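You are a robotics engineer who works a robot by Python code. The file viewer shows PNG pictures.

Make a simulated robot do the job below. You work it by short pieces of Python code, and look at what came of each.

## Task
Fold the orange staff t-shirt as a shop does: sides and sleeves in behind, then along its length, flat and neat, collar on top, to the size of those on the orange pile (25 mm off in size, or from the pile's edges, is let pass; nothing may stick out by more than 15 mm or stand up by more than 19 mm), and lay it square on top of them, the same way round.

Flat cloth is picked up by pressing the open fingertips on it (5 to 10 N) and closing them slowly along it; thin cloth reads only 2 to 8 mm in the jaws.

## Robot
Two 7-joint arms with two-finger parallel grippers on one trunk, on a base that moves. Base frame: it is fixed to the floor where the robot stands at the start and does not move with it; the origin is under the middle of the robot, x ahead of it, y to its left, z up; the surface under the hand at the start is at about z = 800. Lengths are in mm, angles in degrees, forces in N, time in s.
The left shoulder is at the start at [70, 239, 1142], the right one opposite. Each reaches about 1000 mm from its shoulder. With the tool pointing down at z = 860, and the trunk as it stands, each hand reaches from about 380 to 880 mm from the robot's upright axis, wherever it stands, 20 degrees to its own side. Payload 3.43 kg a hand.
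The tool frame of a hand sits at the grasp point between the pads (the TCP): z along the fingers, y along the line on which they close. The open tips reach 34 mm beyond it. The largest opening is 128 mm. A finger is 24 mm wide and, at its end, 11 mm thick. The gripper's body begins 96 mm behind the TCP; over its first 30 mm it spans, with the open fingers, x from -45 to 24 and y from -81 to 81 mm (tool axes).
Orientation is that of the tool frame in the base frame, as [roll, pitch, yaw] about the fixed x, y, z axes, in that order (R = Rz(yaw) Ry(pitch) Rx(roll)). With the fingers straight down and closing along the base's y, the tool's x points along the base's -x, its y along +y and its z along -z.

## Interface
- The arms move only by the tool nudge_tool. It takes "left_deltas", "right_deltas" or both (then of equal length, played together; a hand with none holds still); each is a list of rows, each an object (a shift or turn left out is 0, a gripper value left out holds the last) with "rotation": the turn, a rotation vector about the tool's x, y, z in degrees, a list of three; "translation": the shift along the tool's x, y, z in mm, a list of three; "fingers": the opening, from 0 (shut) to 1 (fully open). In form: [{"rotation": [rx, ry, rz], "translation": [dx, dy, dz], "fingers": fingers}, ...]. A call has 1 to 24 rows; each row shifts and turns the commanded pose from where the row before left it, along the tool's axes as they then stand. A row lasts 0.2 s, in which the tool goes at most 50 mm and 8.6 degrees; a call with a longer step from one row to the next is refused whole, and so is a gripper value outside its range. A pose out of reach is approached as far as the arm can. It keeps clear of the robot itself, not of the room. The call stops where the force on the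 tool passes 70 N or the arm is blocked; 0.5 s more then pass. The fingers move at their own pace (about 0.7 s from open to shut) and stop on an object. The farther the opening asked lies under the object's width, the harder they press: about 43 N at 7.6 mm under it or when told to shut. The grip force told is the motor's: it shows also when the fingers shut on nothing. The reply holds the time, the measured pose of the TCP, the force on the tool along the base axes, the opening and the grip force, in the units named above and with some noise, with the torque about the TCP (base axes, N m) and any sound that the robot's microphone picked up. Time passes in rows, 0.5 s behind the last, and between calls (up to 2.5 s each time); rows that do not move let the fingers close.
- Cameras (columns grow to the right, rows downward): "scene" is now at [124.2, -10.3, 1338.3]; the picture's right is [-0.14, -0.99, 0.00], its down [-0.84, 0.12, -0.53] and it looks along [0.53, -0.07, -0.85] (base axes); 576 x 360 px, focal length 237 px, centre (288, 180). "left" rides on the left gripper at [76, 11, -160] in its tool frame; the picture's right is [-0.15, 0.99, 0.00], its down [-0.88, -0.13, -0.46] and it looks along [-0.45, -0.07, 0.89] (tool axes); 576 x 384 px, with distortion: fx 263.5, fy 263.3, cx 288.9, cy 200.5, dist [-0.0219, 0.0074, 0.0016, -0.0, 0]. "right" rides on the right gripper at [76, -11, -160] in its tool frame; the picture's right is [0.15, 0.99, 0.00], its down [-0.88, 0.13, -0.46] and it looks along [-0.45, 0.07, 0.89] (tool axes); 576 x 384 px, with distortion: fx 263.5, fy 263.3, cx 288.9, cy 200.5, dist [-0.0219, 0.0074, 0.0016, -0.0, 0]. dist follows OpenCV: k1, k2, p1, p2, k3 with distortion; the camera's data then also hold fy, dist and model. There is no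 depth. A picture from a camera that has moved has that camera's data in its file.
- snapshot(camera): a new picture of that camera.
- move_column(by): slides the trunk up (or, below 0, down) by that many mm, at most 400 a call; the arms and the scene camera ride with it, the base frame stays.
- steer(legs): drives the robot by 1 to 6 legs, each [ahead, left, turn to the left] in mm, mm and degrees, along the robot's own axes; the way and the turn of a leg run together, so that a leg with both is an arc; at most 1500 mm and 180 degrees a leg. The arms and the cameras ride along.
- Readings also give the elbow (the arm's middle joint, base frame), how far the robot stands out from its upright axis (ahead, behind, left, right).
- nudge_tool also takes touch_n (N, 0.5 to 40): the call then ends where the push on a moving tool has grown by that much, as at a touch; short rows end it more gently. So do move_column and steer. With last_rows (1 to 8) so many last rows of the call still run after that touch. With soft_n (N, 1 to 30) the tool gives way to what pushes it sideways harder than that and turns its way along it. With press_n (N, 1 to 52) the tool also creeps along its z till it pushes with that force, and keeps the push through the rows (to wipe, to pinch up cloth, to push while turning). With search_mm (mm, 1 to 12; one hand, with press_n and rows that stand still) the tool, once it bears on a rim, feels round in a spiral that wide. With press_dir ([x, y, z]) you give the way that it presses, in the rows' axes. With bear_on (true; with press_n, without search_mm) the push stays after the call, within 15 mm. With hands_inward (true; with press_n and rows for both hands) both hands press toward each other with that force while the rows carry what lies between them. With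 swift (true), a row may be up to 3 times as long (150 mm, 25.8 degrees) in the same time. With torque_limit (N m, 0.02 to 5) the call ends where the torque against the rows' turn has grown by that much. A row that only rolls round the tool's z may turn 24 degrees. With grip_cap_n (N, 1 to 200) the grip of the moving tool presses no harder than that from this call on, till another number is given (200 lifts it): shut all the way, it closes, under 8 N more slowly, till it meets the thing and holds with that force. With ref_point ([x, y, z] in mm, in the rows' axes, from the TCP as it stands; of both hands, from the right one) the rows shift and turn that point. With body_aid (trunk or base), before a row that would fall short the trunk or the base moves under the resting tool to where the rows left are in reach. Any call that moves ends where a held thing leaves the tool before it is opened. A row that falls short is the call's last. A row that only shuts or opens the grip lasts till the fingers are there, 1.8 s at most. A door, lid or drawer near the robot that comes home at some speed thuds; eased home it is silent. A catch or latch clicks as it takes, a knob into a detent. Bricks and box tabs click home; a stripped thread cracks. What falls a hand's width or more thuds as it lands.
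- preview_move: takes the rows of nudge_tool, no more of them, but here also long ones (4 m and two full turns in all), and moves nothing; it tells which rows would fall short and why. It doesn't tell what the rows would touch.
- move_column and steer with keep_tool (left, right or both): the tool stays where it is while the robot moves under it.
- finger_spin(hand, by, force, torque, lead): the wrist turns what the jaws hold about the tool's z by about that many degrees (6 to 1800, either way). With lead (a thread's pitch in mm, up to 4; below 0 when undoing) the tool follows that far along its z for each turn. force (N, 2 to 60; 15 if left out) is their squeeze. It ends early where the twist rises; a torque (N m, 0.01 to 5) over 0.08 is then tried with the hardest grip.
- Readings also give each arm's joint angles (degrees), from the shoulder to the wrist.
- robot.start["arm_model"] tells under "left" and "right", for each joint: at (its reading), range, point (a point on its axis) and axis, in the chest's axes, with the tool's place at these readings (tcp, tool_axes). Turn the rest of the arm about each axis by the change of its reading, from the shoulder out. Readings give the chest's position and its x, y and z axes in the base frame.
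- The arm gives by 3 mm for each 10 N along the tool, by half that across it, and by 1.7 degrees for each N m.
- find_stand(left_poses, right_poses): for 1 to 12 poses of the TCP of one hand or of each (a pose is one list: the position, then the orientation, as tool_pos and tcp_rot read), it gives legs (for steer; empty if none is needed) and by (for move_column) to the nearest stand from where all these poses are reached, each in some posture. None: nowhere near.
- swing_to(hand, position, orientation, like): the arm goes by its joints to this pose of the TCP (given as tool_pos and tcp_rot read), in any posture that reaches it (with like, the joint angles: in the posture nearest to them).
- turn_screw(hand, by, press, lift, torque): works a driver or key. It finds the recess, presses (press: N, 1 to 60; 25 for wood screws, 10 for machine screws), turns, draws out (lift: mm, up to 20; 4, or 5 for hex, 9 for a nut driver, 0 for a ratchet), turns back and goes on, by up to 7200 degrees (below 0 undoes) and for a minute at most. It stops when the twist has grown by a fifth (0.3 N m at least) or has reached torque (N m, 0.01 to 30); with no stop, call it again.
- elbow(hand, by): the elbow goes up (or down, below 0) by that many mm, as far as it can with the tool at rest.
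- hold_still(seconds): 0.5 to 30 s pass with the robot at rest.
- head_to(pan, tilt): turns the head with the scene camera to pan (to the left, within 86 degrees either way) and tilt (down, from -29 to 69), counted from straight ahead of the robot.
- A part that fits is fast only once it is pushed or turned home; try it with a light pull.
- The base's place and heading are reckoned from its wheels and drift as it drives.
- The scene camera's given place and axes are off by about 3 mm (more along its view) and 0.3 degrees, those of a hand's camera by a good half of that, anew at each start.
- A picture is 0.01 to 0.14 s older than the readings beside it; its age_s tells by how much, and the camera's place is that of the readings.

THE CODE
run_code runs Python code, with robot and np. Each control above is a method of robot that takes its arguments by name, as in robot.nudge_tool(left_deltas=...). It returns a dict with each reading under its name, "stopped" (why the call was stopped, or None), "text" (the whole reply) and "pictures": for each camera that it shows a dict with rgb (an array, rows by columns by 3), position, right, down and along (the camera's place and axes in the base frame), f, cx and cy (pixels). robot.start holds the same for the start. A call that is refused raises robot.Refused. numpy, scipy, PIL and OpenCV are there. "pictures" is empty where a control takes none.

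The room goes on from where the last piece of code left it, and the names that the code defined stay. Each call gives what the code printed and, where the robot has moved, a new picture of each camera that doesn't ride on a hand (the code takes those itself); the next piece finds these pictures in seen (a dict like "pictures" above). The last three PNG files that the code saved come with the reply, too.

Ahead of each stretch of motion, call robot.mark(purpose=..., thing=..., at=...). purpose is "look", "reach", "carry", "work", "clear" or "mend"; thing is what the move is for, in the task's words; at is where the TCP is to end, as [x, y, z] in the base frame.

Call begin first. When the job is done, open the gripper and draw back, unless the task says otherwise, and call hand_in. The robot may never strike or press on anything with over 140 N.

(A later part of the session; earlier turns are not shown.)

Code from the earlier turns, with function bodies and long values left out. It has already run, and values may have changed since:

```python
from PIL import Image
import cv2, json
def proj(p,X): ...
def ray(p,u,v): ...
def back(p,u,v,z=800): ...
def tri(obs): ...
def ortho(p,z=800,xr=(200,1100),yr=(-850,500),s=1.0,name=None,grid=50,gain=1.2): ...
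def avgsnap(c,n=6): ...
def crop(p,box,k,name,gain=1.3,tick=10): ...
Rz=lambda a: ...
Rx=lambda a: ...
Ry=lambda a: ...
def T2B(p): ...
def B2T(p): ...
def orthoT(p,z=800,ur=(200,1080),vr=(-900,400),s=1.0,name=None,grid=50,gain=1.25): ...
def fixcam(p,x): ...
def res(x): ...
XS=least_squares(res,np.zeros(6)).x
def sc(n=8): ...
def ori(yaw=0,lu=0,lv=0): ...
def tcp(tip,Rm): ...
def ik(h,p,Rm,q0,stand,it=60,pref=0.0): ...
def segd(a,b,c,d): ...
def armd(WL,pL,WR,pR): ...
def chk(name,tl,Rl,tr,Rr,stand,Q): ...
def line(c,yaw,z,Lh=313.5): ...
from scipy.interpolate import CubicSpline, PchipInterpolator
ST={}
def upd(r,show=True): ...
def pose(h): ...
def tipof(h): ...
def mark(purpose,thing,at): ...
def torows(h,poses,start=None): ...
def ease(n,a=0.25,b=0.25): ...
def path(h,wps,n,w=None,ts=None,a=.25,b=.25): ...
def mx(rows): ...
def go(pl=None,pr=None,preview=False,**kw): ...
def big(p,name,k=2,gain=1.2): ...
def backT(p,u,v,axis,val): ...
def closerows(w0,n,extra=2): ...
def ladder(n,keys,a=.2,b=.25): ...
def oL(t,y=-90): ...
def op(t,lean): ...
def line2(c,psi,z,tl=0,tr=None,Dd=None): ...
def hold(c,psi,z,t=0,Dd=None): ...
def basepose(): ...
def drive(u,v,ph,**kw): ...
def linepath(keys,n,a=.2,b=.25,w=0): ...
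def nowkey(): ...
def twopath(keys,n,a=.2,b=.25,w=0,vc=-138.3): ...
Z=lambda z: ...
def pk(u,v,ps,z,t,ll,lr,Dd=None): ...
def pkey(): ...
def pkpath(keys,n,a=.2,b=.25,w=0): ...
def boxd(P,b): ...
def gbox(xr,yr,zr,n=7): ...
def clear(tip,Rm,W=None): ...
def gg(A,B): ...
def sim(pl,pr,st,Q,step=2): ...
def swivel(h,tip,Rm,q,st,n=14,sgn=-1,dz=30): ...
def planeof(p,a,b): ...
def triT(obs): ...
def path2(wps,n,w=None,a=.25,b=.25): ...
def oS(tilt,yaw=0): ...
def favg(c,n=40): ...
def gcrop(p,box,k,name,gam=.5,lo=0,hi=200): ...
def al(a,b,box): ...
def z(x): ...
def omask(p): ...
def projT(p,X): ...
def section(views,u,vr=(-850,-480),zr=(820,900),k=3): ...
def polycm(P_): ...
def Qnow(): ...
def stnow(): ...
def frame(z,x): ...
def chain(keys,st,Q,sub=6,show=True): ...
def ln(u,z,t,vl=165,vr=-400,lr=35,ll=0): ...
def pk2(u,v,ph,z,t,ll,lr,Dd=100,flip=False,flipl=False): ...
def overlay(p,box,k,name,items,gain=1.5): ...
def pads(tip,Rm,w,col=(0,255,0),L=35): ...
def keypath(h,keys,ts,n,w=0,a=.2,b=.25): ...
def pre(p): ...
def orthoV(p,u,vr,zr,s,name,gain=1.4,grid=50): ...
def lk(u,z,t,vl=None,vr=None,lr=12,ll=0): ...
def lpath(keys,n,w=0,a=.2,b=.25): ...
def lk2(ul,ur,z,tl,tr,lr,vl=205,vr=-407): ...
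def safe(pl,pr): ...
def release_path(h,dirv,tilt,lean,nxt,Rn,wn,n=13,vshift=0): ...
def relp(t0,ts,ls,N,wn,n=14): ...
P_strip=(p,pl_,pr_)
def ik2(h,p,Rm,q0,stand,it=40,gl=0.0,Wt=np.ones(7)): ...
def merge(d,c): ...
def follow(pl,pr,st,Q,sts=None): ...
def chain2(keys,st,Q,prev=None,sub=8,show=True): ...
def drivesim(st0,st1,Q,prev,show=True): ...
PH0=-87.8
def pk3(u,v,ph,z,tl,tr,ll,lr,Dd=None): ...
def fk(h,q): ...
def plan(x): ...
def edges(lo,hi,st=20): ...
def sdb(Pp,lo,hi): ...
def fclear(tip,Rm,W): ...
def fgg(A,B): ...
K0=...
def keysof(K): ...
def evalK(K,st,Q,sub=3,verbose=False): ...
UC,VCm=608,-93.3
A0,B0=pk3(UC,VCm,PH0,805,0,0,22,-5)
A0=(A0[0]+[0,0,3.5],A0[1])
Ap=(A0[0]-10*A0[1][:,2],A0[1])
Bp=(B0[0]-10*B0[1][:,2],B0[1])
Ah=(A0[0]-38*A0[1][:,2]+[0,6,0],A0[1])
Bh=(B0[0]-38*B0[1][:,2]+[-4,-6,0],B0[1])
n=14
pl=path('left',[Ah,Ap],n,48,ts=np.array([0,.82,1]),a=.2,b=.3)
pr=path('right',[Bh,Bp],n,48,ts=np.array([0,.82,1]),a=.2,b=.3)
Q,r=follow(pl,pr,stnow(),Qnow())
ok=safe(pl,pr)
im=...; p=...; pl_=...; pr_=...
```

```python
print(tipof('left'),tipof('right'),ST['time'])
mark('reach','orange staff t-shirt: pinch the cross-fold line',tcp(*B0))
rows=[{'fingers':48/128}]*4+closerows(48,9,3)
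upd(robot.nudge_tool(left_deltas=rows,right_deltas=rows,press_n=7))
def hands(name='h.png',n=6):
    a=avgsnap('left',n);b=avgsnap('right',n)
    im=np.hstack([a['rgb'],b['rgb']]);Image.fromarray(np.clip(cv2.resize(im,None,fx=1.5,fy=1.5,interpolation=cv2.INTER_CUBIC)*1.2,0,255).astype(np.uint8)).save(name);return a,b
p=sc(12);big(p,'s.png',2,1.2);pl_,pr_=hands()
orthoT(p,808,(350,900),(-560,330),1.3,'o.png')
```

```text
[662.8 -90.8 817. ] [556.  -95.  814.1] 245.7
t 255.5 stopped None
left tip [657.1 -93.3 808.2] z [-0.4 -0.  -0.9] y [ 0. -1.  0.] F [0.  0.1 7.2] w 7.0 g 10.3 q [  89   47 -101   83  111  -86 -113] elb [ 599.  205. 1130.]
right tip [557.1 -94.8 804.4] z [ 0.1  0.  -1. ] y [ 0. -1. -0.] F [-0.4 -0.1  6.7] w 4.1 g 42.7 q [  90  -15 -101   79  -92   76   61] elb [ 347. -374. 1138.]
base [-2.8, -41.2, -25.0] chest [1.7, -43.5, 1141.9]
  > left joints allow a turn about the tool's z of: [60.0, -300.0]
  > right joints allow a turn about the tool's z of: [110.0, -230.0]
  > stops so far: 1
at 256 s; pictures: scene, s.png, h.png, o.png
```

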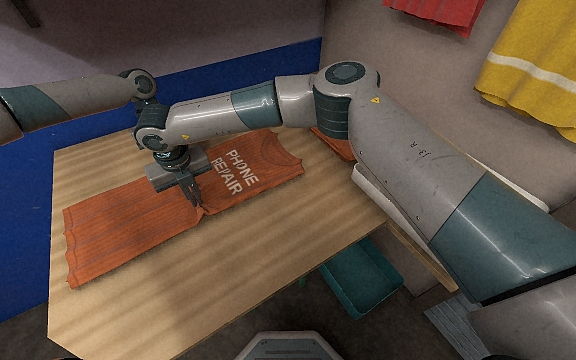

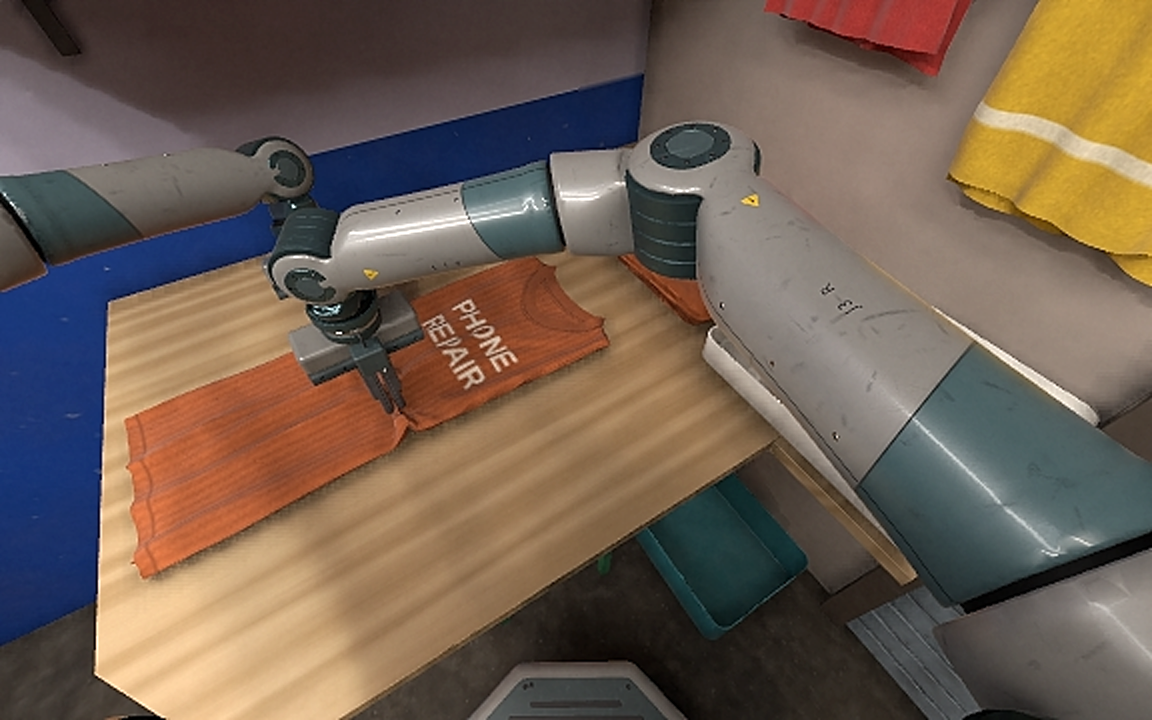

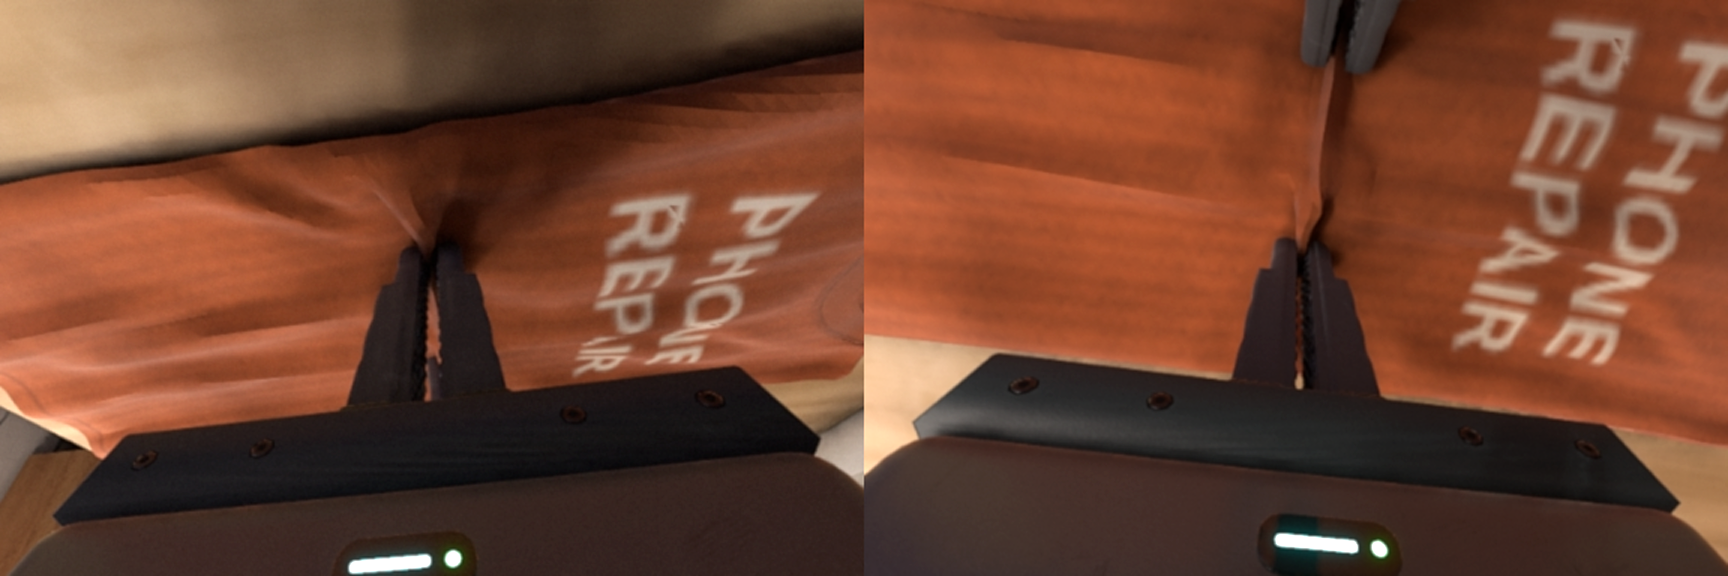

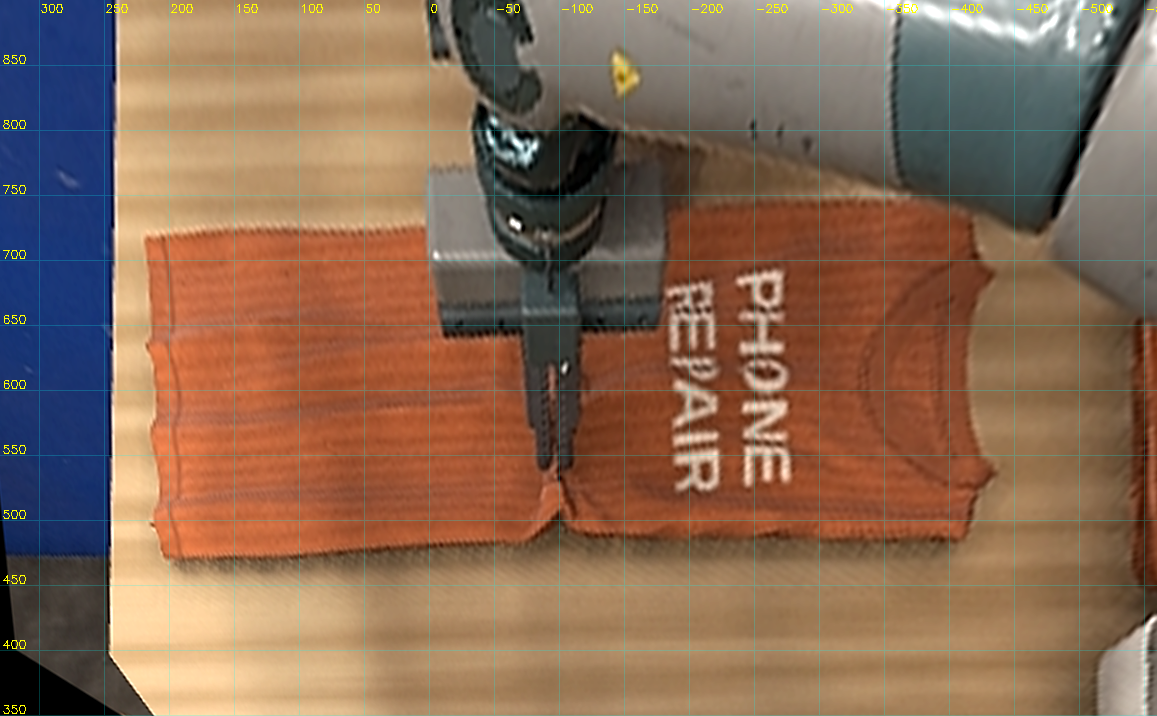

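```python
r=robot.snapshot(camera='left');print([k for k in r if k!='pictures']);print(r['text'])
PL32=favg('left',30);PR32=favg('right',30);S33=fixcam(favg('scene',40),XS)
gcrop(PL32,(200,60,380,240),5,'a.png',gam=.7)
gcrop(PR32,(220,0,380,240),4,'b.png',gam=.7)
gcrop(S33,(150,170,270,250),8,'c.png',gam=.7)
```

```text
['stopped', 'text', 'taken']
taken
at 256 s; pictures: a.png, b.png, c.png
```

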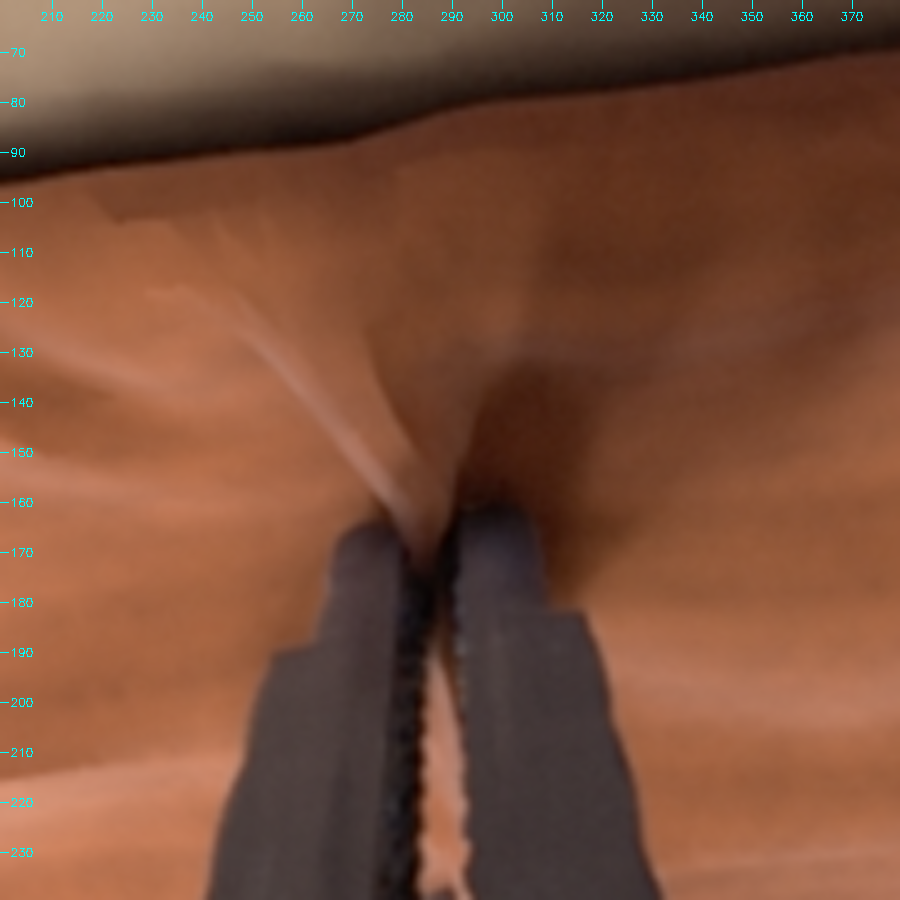

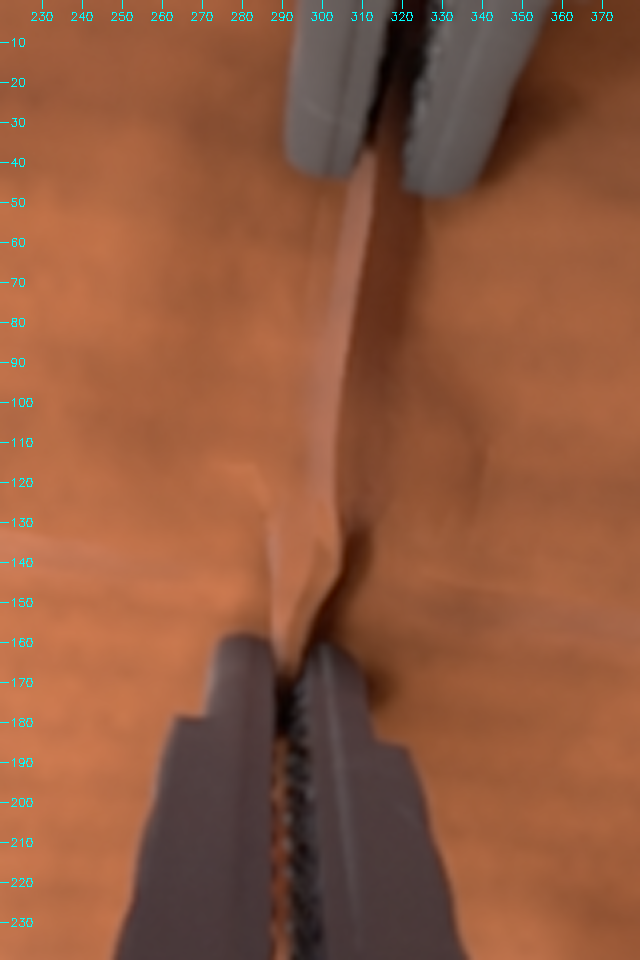

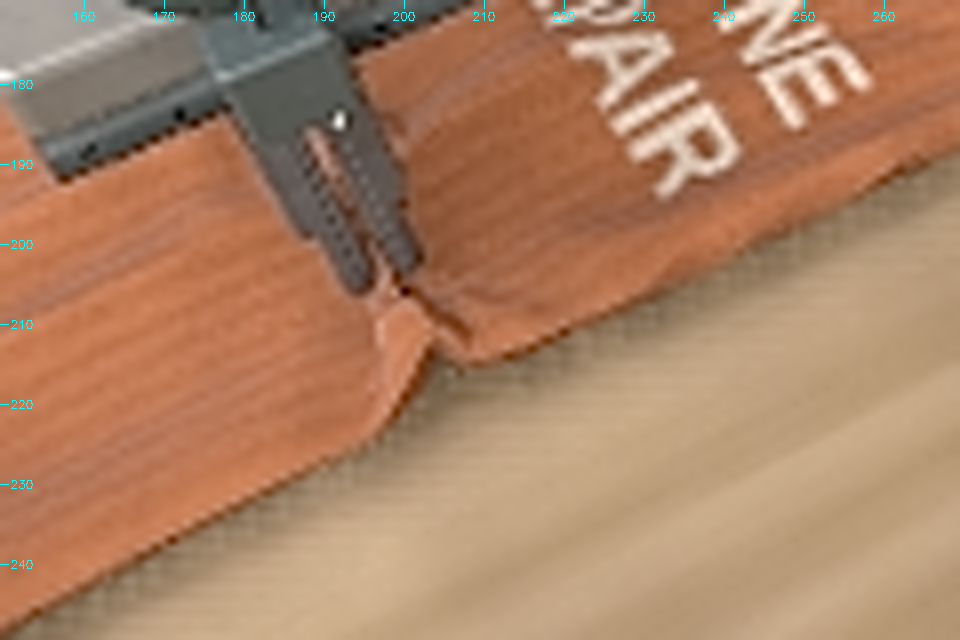

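```python
upd(robot.hold_still(seconds=0.5))
```

```text
t 256.0 stopped None
left tip [657.1 -93.4 808.2] z [-0.4 -0.  -0.9] y [ 0. -1.  0.] F [ 0.1 -0.   7.9] w 7.0 g 10.6 q [  89   47 -101   83  111  -86 -113] elb [ 599.  205. 1130.]
right tip [557.1 -94.8 804.4] z [ 0.1  0.  -1. ] y [ 0. -1. -0.] F [ 0.2 -0.1  6.9] w 4.1 g 42.6 q [  90  -15 -101   79  -92   76   61] elb [ 347. -374. 1138.]
base [-2.8, -41.2, -25.0] chest [1.7, -43.5, 1141.9]
  > stops so far: 1
at 256 s; pictures: scene
```

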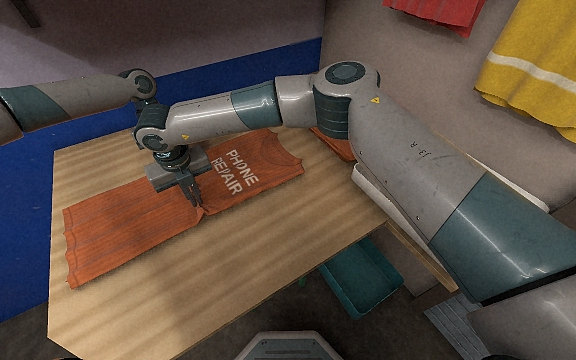

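```python
mark('reach','orange staff t-shirt: shut the left grip fully on the fold',pose('left')[0])
upd(robot.nudge_tool(left_deltas=[{'fingers':0.0}]))
pl_,pr_=hands()
```

```text
t 256.3 stopped None
left tip [657.1 -93.4 808.2] z [-0.4 -0.  -0.9] y [ 0. -1.  0.] F [ 0.3 -0.   7.5] w 7.0 g 10.5 q [  89   47 -101   83  111  -86 -113] elb [ 599.  205. 1130.]
right tip [557.1 -94.8 804.4] z [ 0.1  0.  -1. ] y [ 0. -1. -0.] F [-0.  -0.4  6.9] w 4.1 g 44.0 q [  90  -15 -101   79  -92   76   61] elb [ 347. -374. 1138.]
base [-2.8, -41.2, -25.0] chest [1.6, -43.5, 1141.9]
  > left joints allow a turn about the tool's z of: [60.0, -300.0]
  > stops so far: 1
at 256 s; pictures: scene, h.png
```

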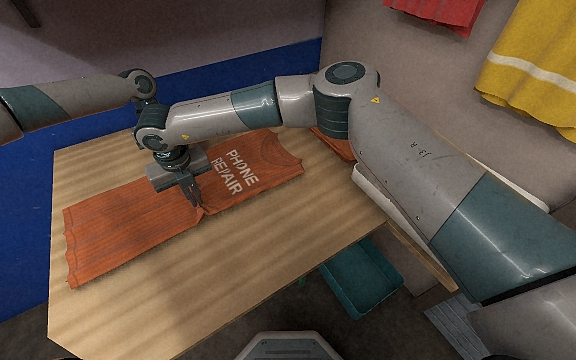

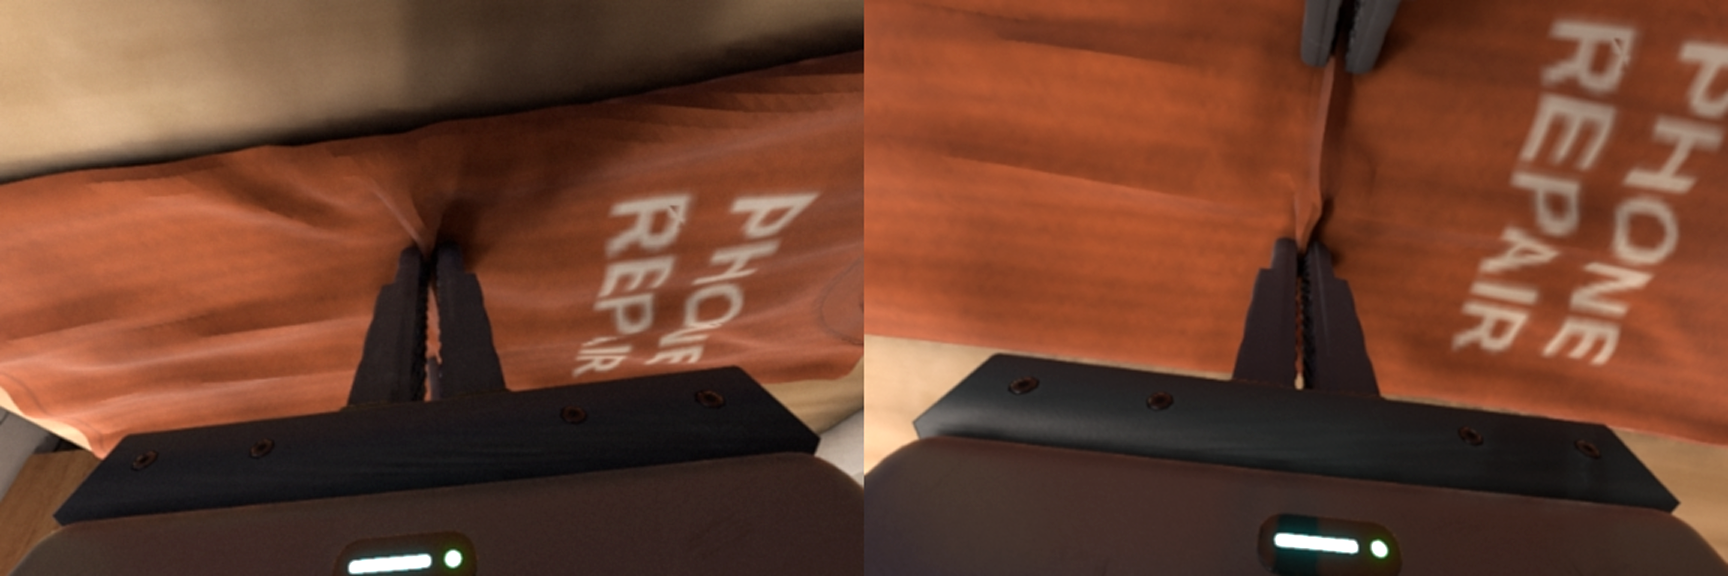

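```python
mark('mend','orange staff t-shirt: shut the left grip fully on the fold',pose('left')[0])
upd(robot.nudge_tool(left_deltas=[{'fingers':12.5/128},{'fingers':0.0},{'fingers':0.0}]))
pl_,pr_=hands()
```

```text
t 258.8 stopped None
left tip [657.1 -93.4 809.5] z [-0.4 -0.  -0.9] y [ 0. -1.  0.] F [0.3 0.3 1.7] w 4.4 g 43.1 q [  89   47 -101   83  111  -86 -113] elb [ 599.  206. 1130.]
right tip [557.1 -94.8 804.4] z [ 0.1  0.  -1. ] y [ 0. -1. -0.] F [-0.6 -0.5  6.8] w 4.1 g 43.1 q [  90  -15 -101   79  -92   76   61] elb [ 347. -374. 1138.]
base [-2.8, -41.2, -25.0] chest [2.2, -43.4, 1141.9]
  > left joints allow a turn about the tool's z of: [60.0, -300.0]
  > stops so far: 1
at 259 s; pictures: scene, h.png
```

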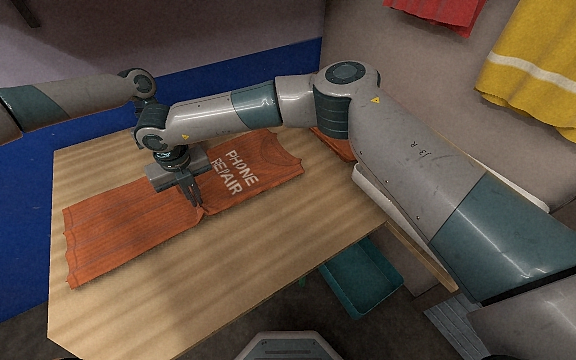

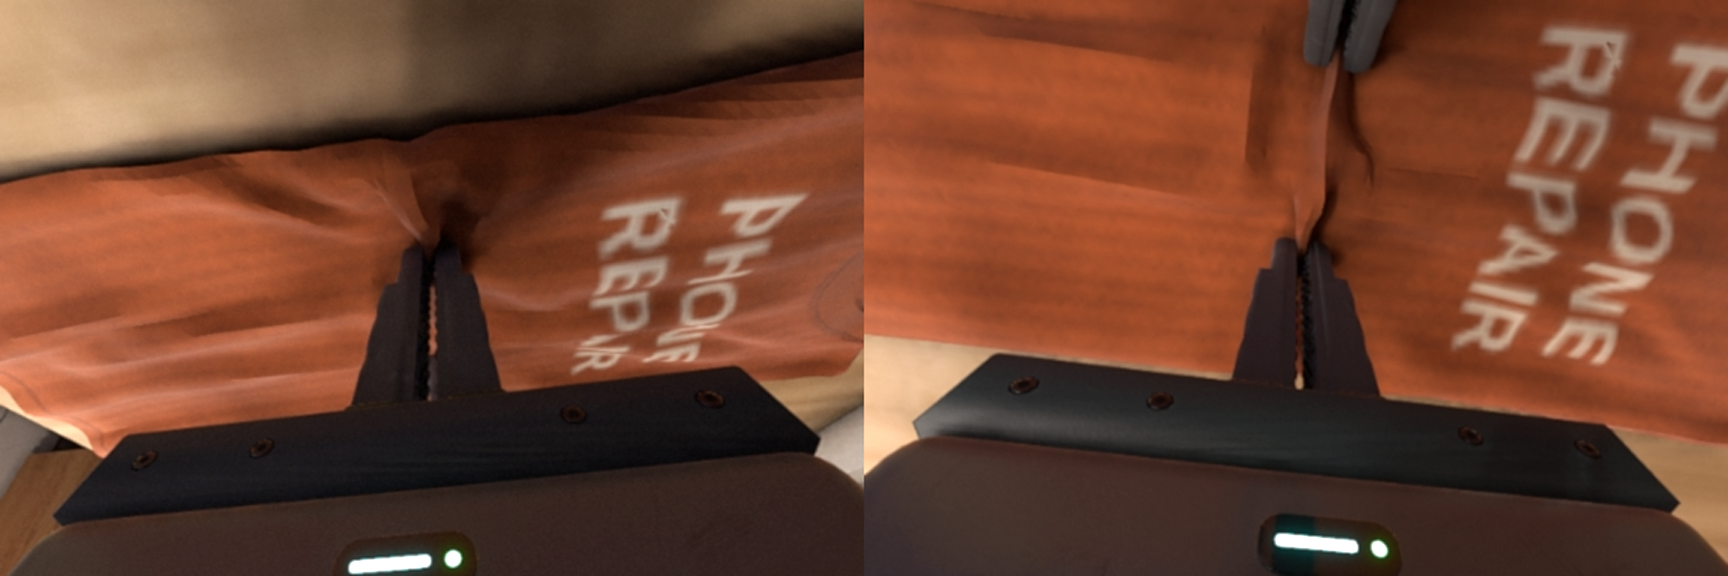

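```python
DD=98.2
def pk4(*k):
    A_,B_=pk3(*k);return (A_[0]-5*A_[1][:,2],A_[1]),B_
def kpath(Ks,n,a=.2,b=.25,w=0,start=None):
    "Ks: key rows after the present one (KNOW); smooth in key space"
    Kk=np.array([start if start is not None else KNOW]+list(Ks),float)
    d=np.maximum(np.linalg.norm(np.diff(Kk[:,[0,1,3]],axis=0),axis=1),4*np.abs(np.diff(Kk[:,[2,4,5,6,7]],axis=0)).max(1))+1e-3;ts=np.r_[0,np.cumsum(d)]/d.sum()
    KK=PchipInterpolator(ts,Kk)(np.clip(ease(n,a,b),0,1));P_=[pk4(*k) for k in KK]
    return [(x[0][0],x[0][1],w) for x in P_],[(x[1][0],x[1][1],w) for x in P_]
KNOW=np.array([606.2,-94.1,-89.0,804.6,0,0,22,-5])
print(pk4(*KNOW)[0][0],pk4(*KNOW)[1][0],tipof('left'),tipof('right'))
KL1=[[606,-94,-89,830,3,1,21.5,-5.5],[599,-94,-87,905,18,6,17,-10]]
pl,pr=kpath(KL1,9,a=.3,b=.3)
Q,r=follow(pl,pr,stnow(),Qnow());print(r)
if safe(pl,pr):
    mark('work','orange staff t-shirt: lift the middle to fold it along its length',tcp(*pr[-1][:2]))
    go(pl,pr);KNOW=np.array(KL1[-1],float)
    S34=fixcam(favg('scene',30),XS);big(S34,'s.png',2,1.2);pl_,pr_=hands()
    gcrop(S34,(130,130,290,260),7,'c.png',gam=.7)
```

```text
[657.2 -93.2 809.2] [557.1 -95.  804.6] [657.1 -93.4 809.5] [557.1 -94.8 804.4]
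{'err': 0, 'L': [94, 59, -94, 96, 114, -78, -113], 'eL': [573, 296, 1157], 'cL': {'wrist-shelf': 44, 'fore-shelf': 43}, 'R': [100, -15, -97, 85, -90, 82, 65], 'eR': [342, -366, 1214], 'cR': {}, 'gg': 35, 'ad': 201}
max step {'left_deltas': (np.float64(14.4), np.float64(3.4)), 'right_deltas': (np.float64(14.2), np.float64(1.6))}
every row is in reach
max step {'left_deltas': (np.float64(14.4), np.float64(3.4)), 'right_deltas': (np.float64(14.2), np.float64(1.6))}
t 261.1 stopped None
left tip [649.4 -90.5 904.3] z [-0.3 -0.3 -0.9] y [ 0.1 -0.9  0.3] F [ 0.1  1.1 -0.1] w 4.4 g 42.8 q [  93   59  -93   98  113  -79 -112] elb [ 571.  295. 1157.]
right tip [549.5 -97.  900.3] z [ 0.2 -0.1 -1. ] y [ 0.1 -1.   0.1] F [-1.6  0.5 -1.6] w 4.1 g 42.5 q [100 -16 -97  86 -91  82  67] elb [ 343. -368. 1214.]
base [-2.8, -41.2, -25.0] chest [2.9, -42.8, 1144.3]
  > left joints allow a turn about the tool's z of: [60.0, -300.0]
  > right joints allow a turn about the tool's z of: [110.0, -230.0]
  > stops so far: 1
at 261 s; pictures: scene, s.png, h.png, c.png
```

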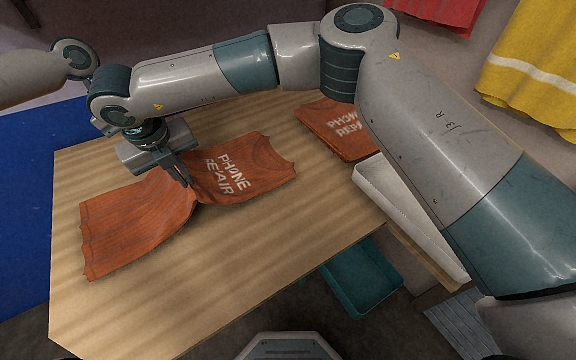

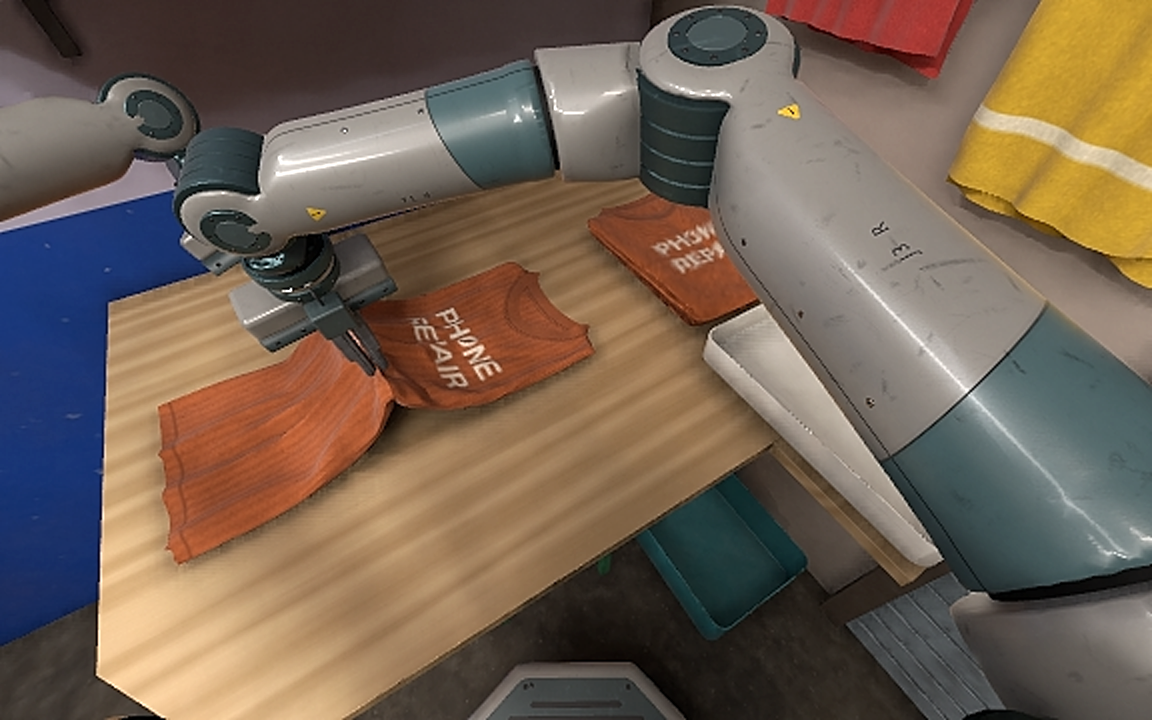

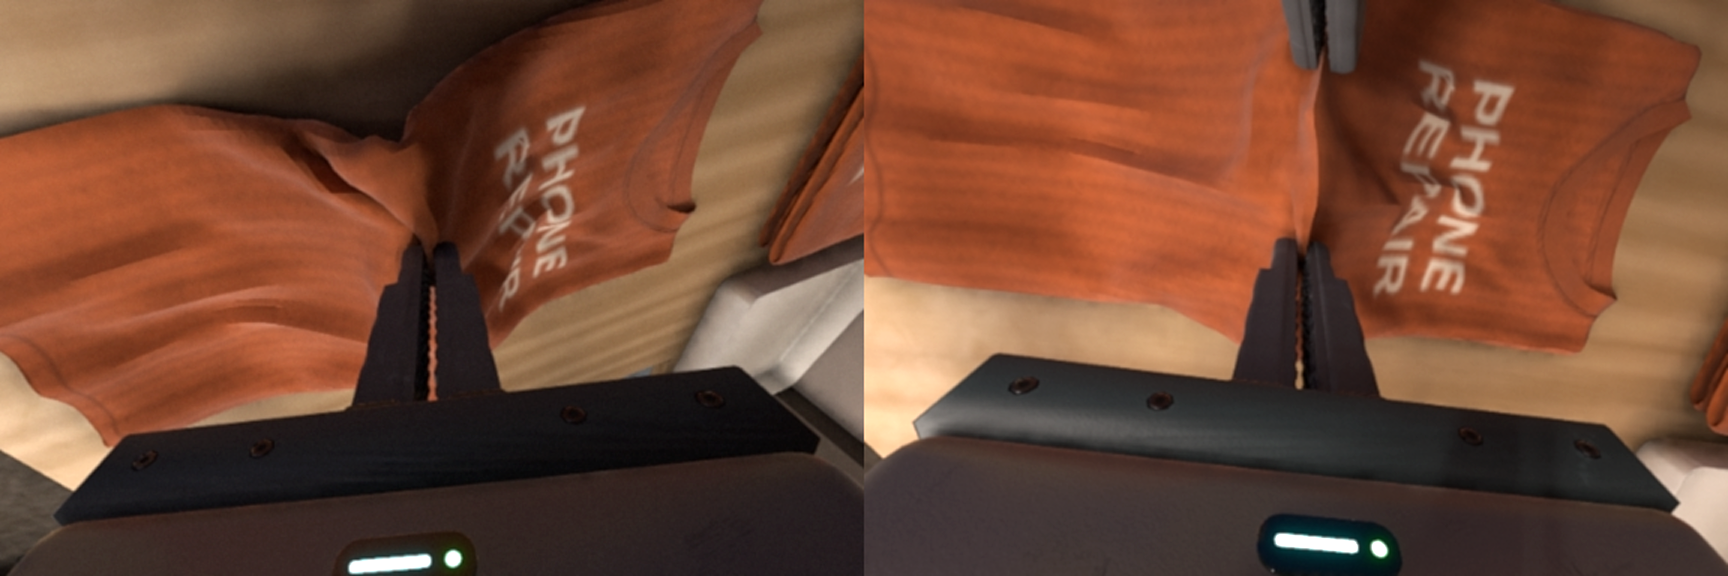

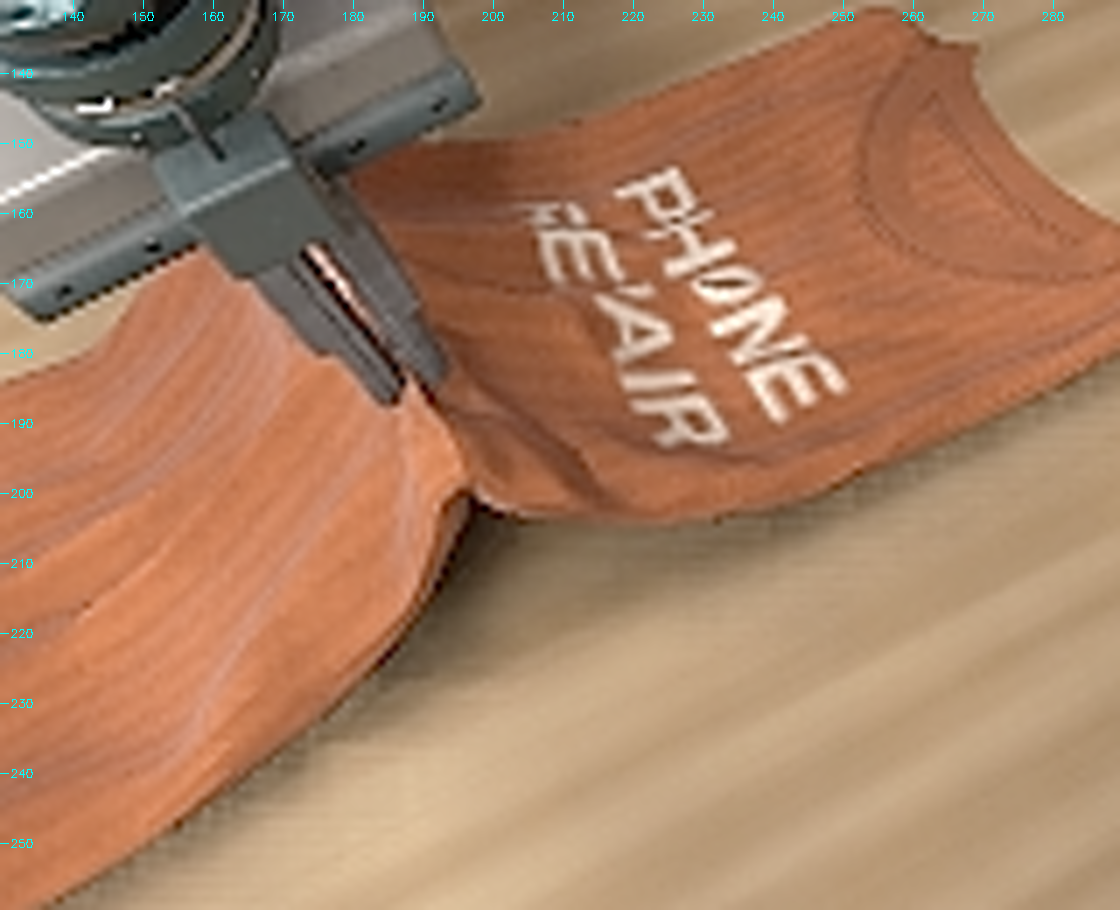

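```python
KL2=[[570,-94,-80,1000,42,12,9,-18],[538,-100,-70,1090,52,22,6,-21],[510,-150,-60,1170,58,35,8,-19]]
pl,pr=kpath(KL2,20,a=.2,b=.3)
Q,r=follow(pl,pr,stnow(),Qnow());print(r)
if safe(pl,pr) and min(list(r['cL'].values())+[99])>12:
    mark('work','orange staff t-shirt: lift the middle to fold it along its length',tcp(*pr[-1][:2]))
    go(pl,pr,);KNOW=np.array(KL2[-1],float)
    S35=fixcam(favg('scene',30),XS);big(S35,'s.png',2,1.2);pl_,pr_=hands()
```

```text
{'err': 0, 'L': [110, 76, -76, 139, 89, -57, -50], 'eL': [496, 411, 1199], 'cL': {'wrist-shelf': 20, 'fore-shelf': 19, 'grip-shelf': 23}, 'R': [128, -2, -83, 111, -89, 95, 45], 'eR': [236, -418, 1410], 'cR': {}, 'gg': 35, 'ad': 232}
max step {'left_deltas': (np.float64(18.2), np.float64(5.4)), 'right_deltas': (np.float64(18.2), np.float64(3.0))}
every row is in reach
max step {'left_deltas': (np.float64(18.2), np.float64(5.4)), 'right_deltas': (np.float64(18.2), np.float64(3.0))}
t 265.7 stopped None
left tip [ 550.  -121.  1172.1] z [ 0.3 -0.8 -0.5] y [ 0.3 -0.5  0.8] F [ 2.4  0.9 -0.4] w 4.1 g 43.3 q [111  76 -75 140  89 -58 -50] elb [ 494.  409. 1197.]
right tip [ 467.3 -175.  1169.2] z [ 0.6 -0.3 -0.8] y [ 0.4 -0.7  0.6] F [-2.4  1.  -1.2] w 4.1 g 42.8 q [128  -2 -82 111 -89  96  46] elb [ 236. -421. 1408.]
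base [-2.9, -41.2, -25.0] chest [1.6, -42.8, 1142.3]
  > left joints allow a turn about the tool's z of: [120.0, -220.0]
  > right joints allow a turn about the tool's z of: [120.0, -210.0]
  > stops so far: 1
at 267 s; pictures: scene, s.png, h.png
```

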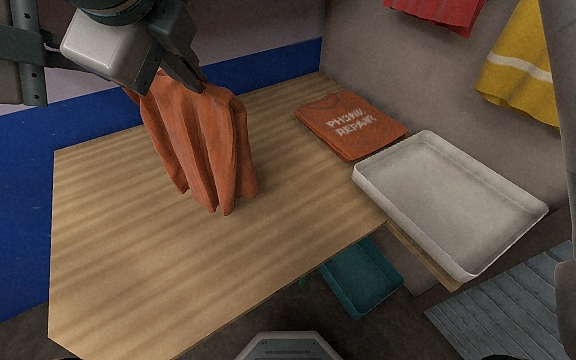

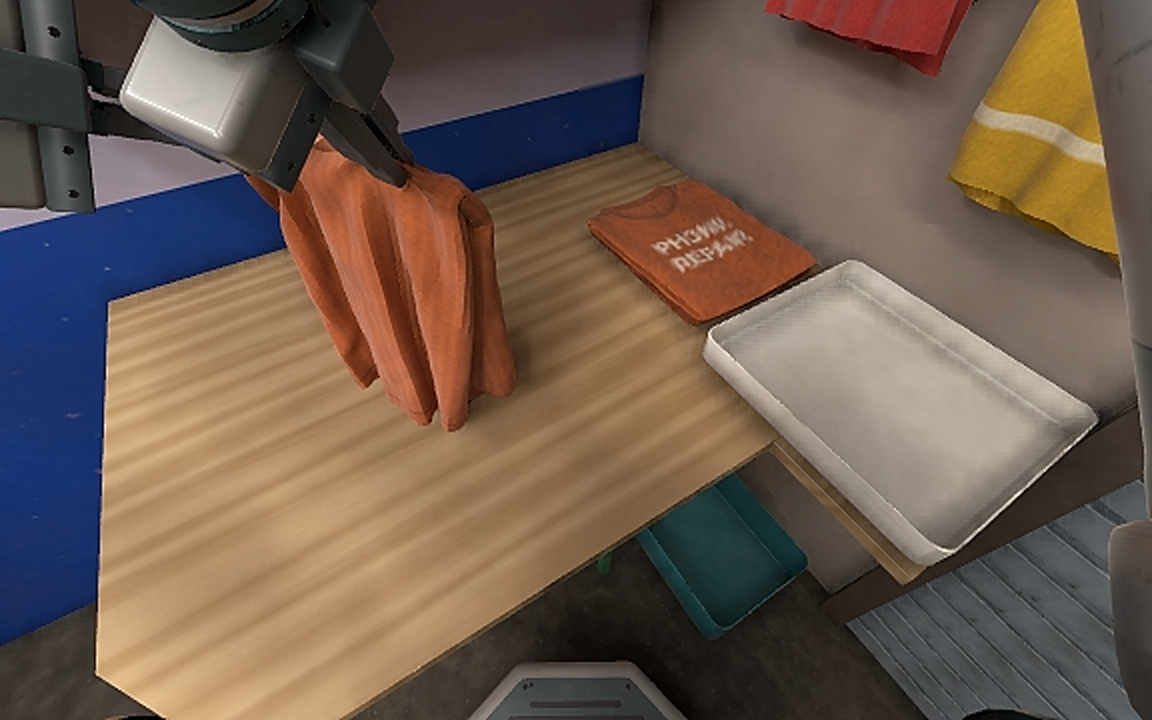

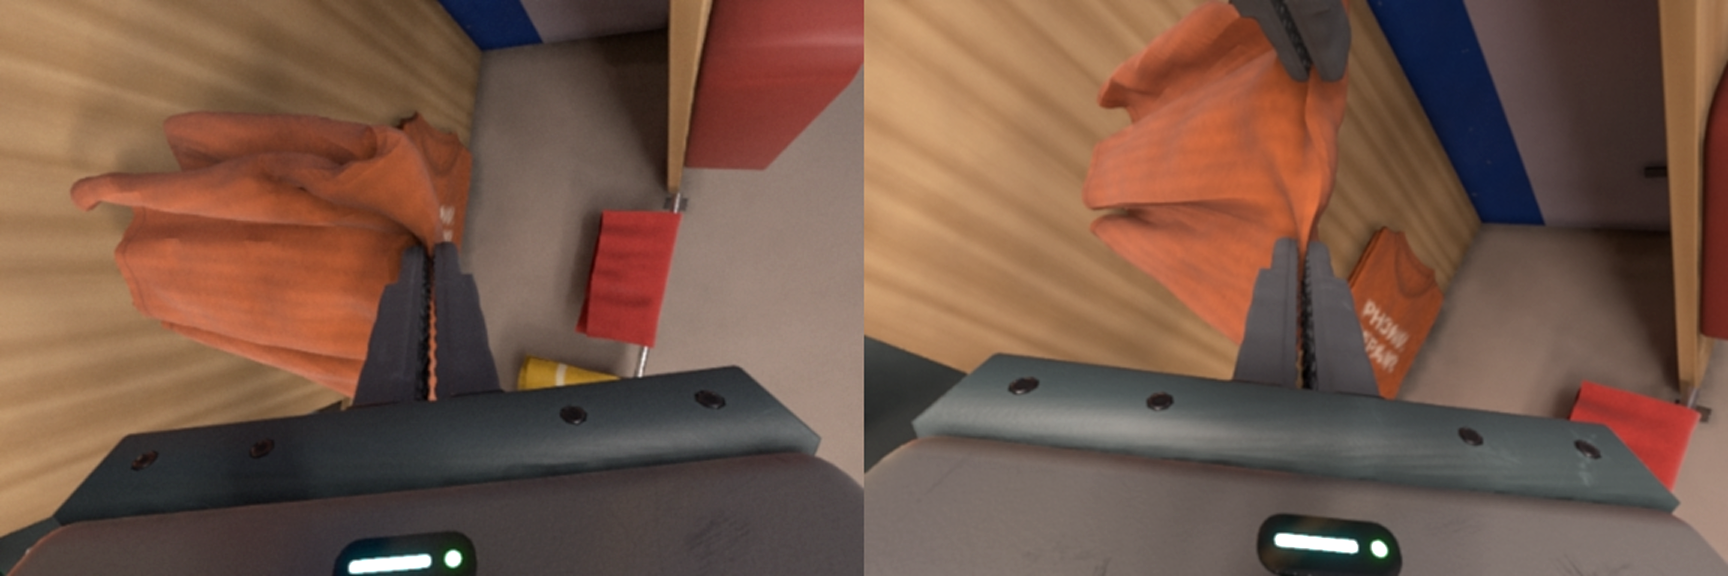

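```python
L35=favg('left',20);R35=favg('right',20)
gcrop(S35,(105,50,275,230),5,'c.png',gam=.75)
gcrop(L35,(30,55,330,280),3.5 and 4,'a.png',gam=.8,hi=230)
gcrop(R35,(130,0,350,250),4,'b.png',gam=.8,hi=230)
print([np.round(B2T(x['position'])) for x in(S35,L35,R35)])
```

```text
[array([ 104., -112., 1349.]), array([ 565.,   57., 1278.]), array([ 410.,  -61., 1333.])]
at 267 s; pictures: c.png, a.png, b.png
```

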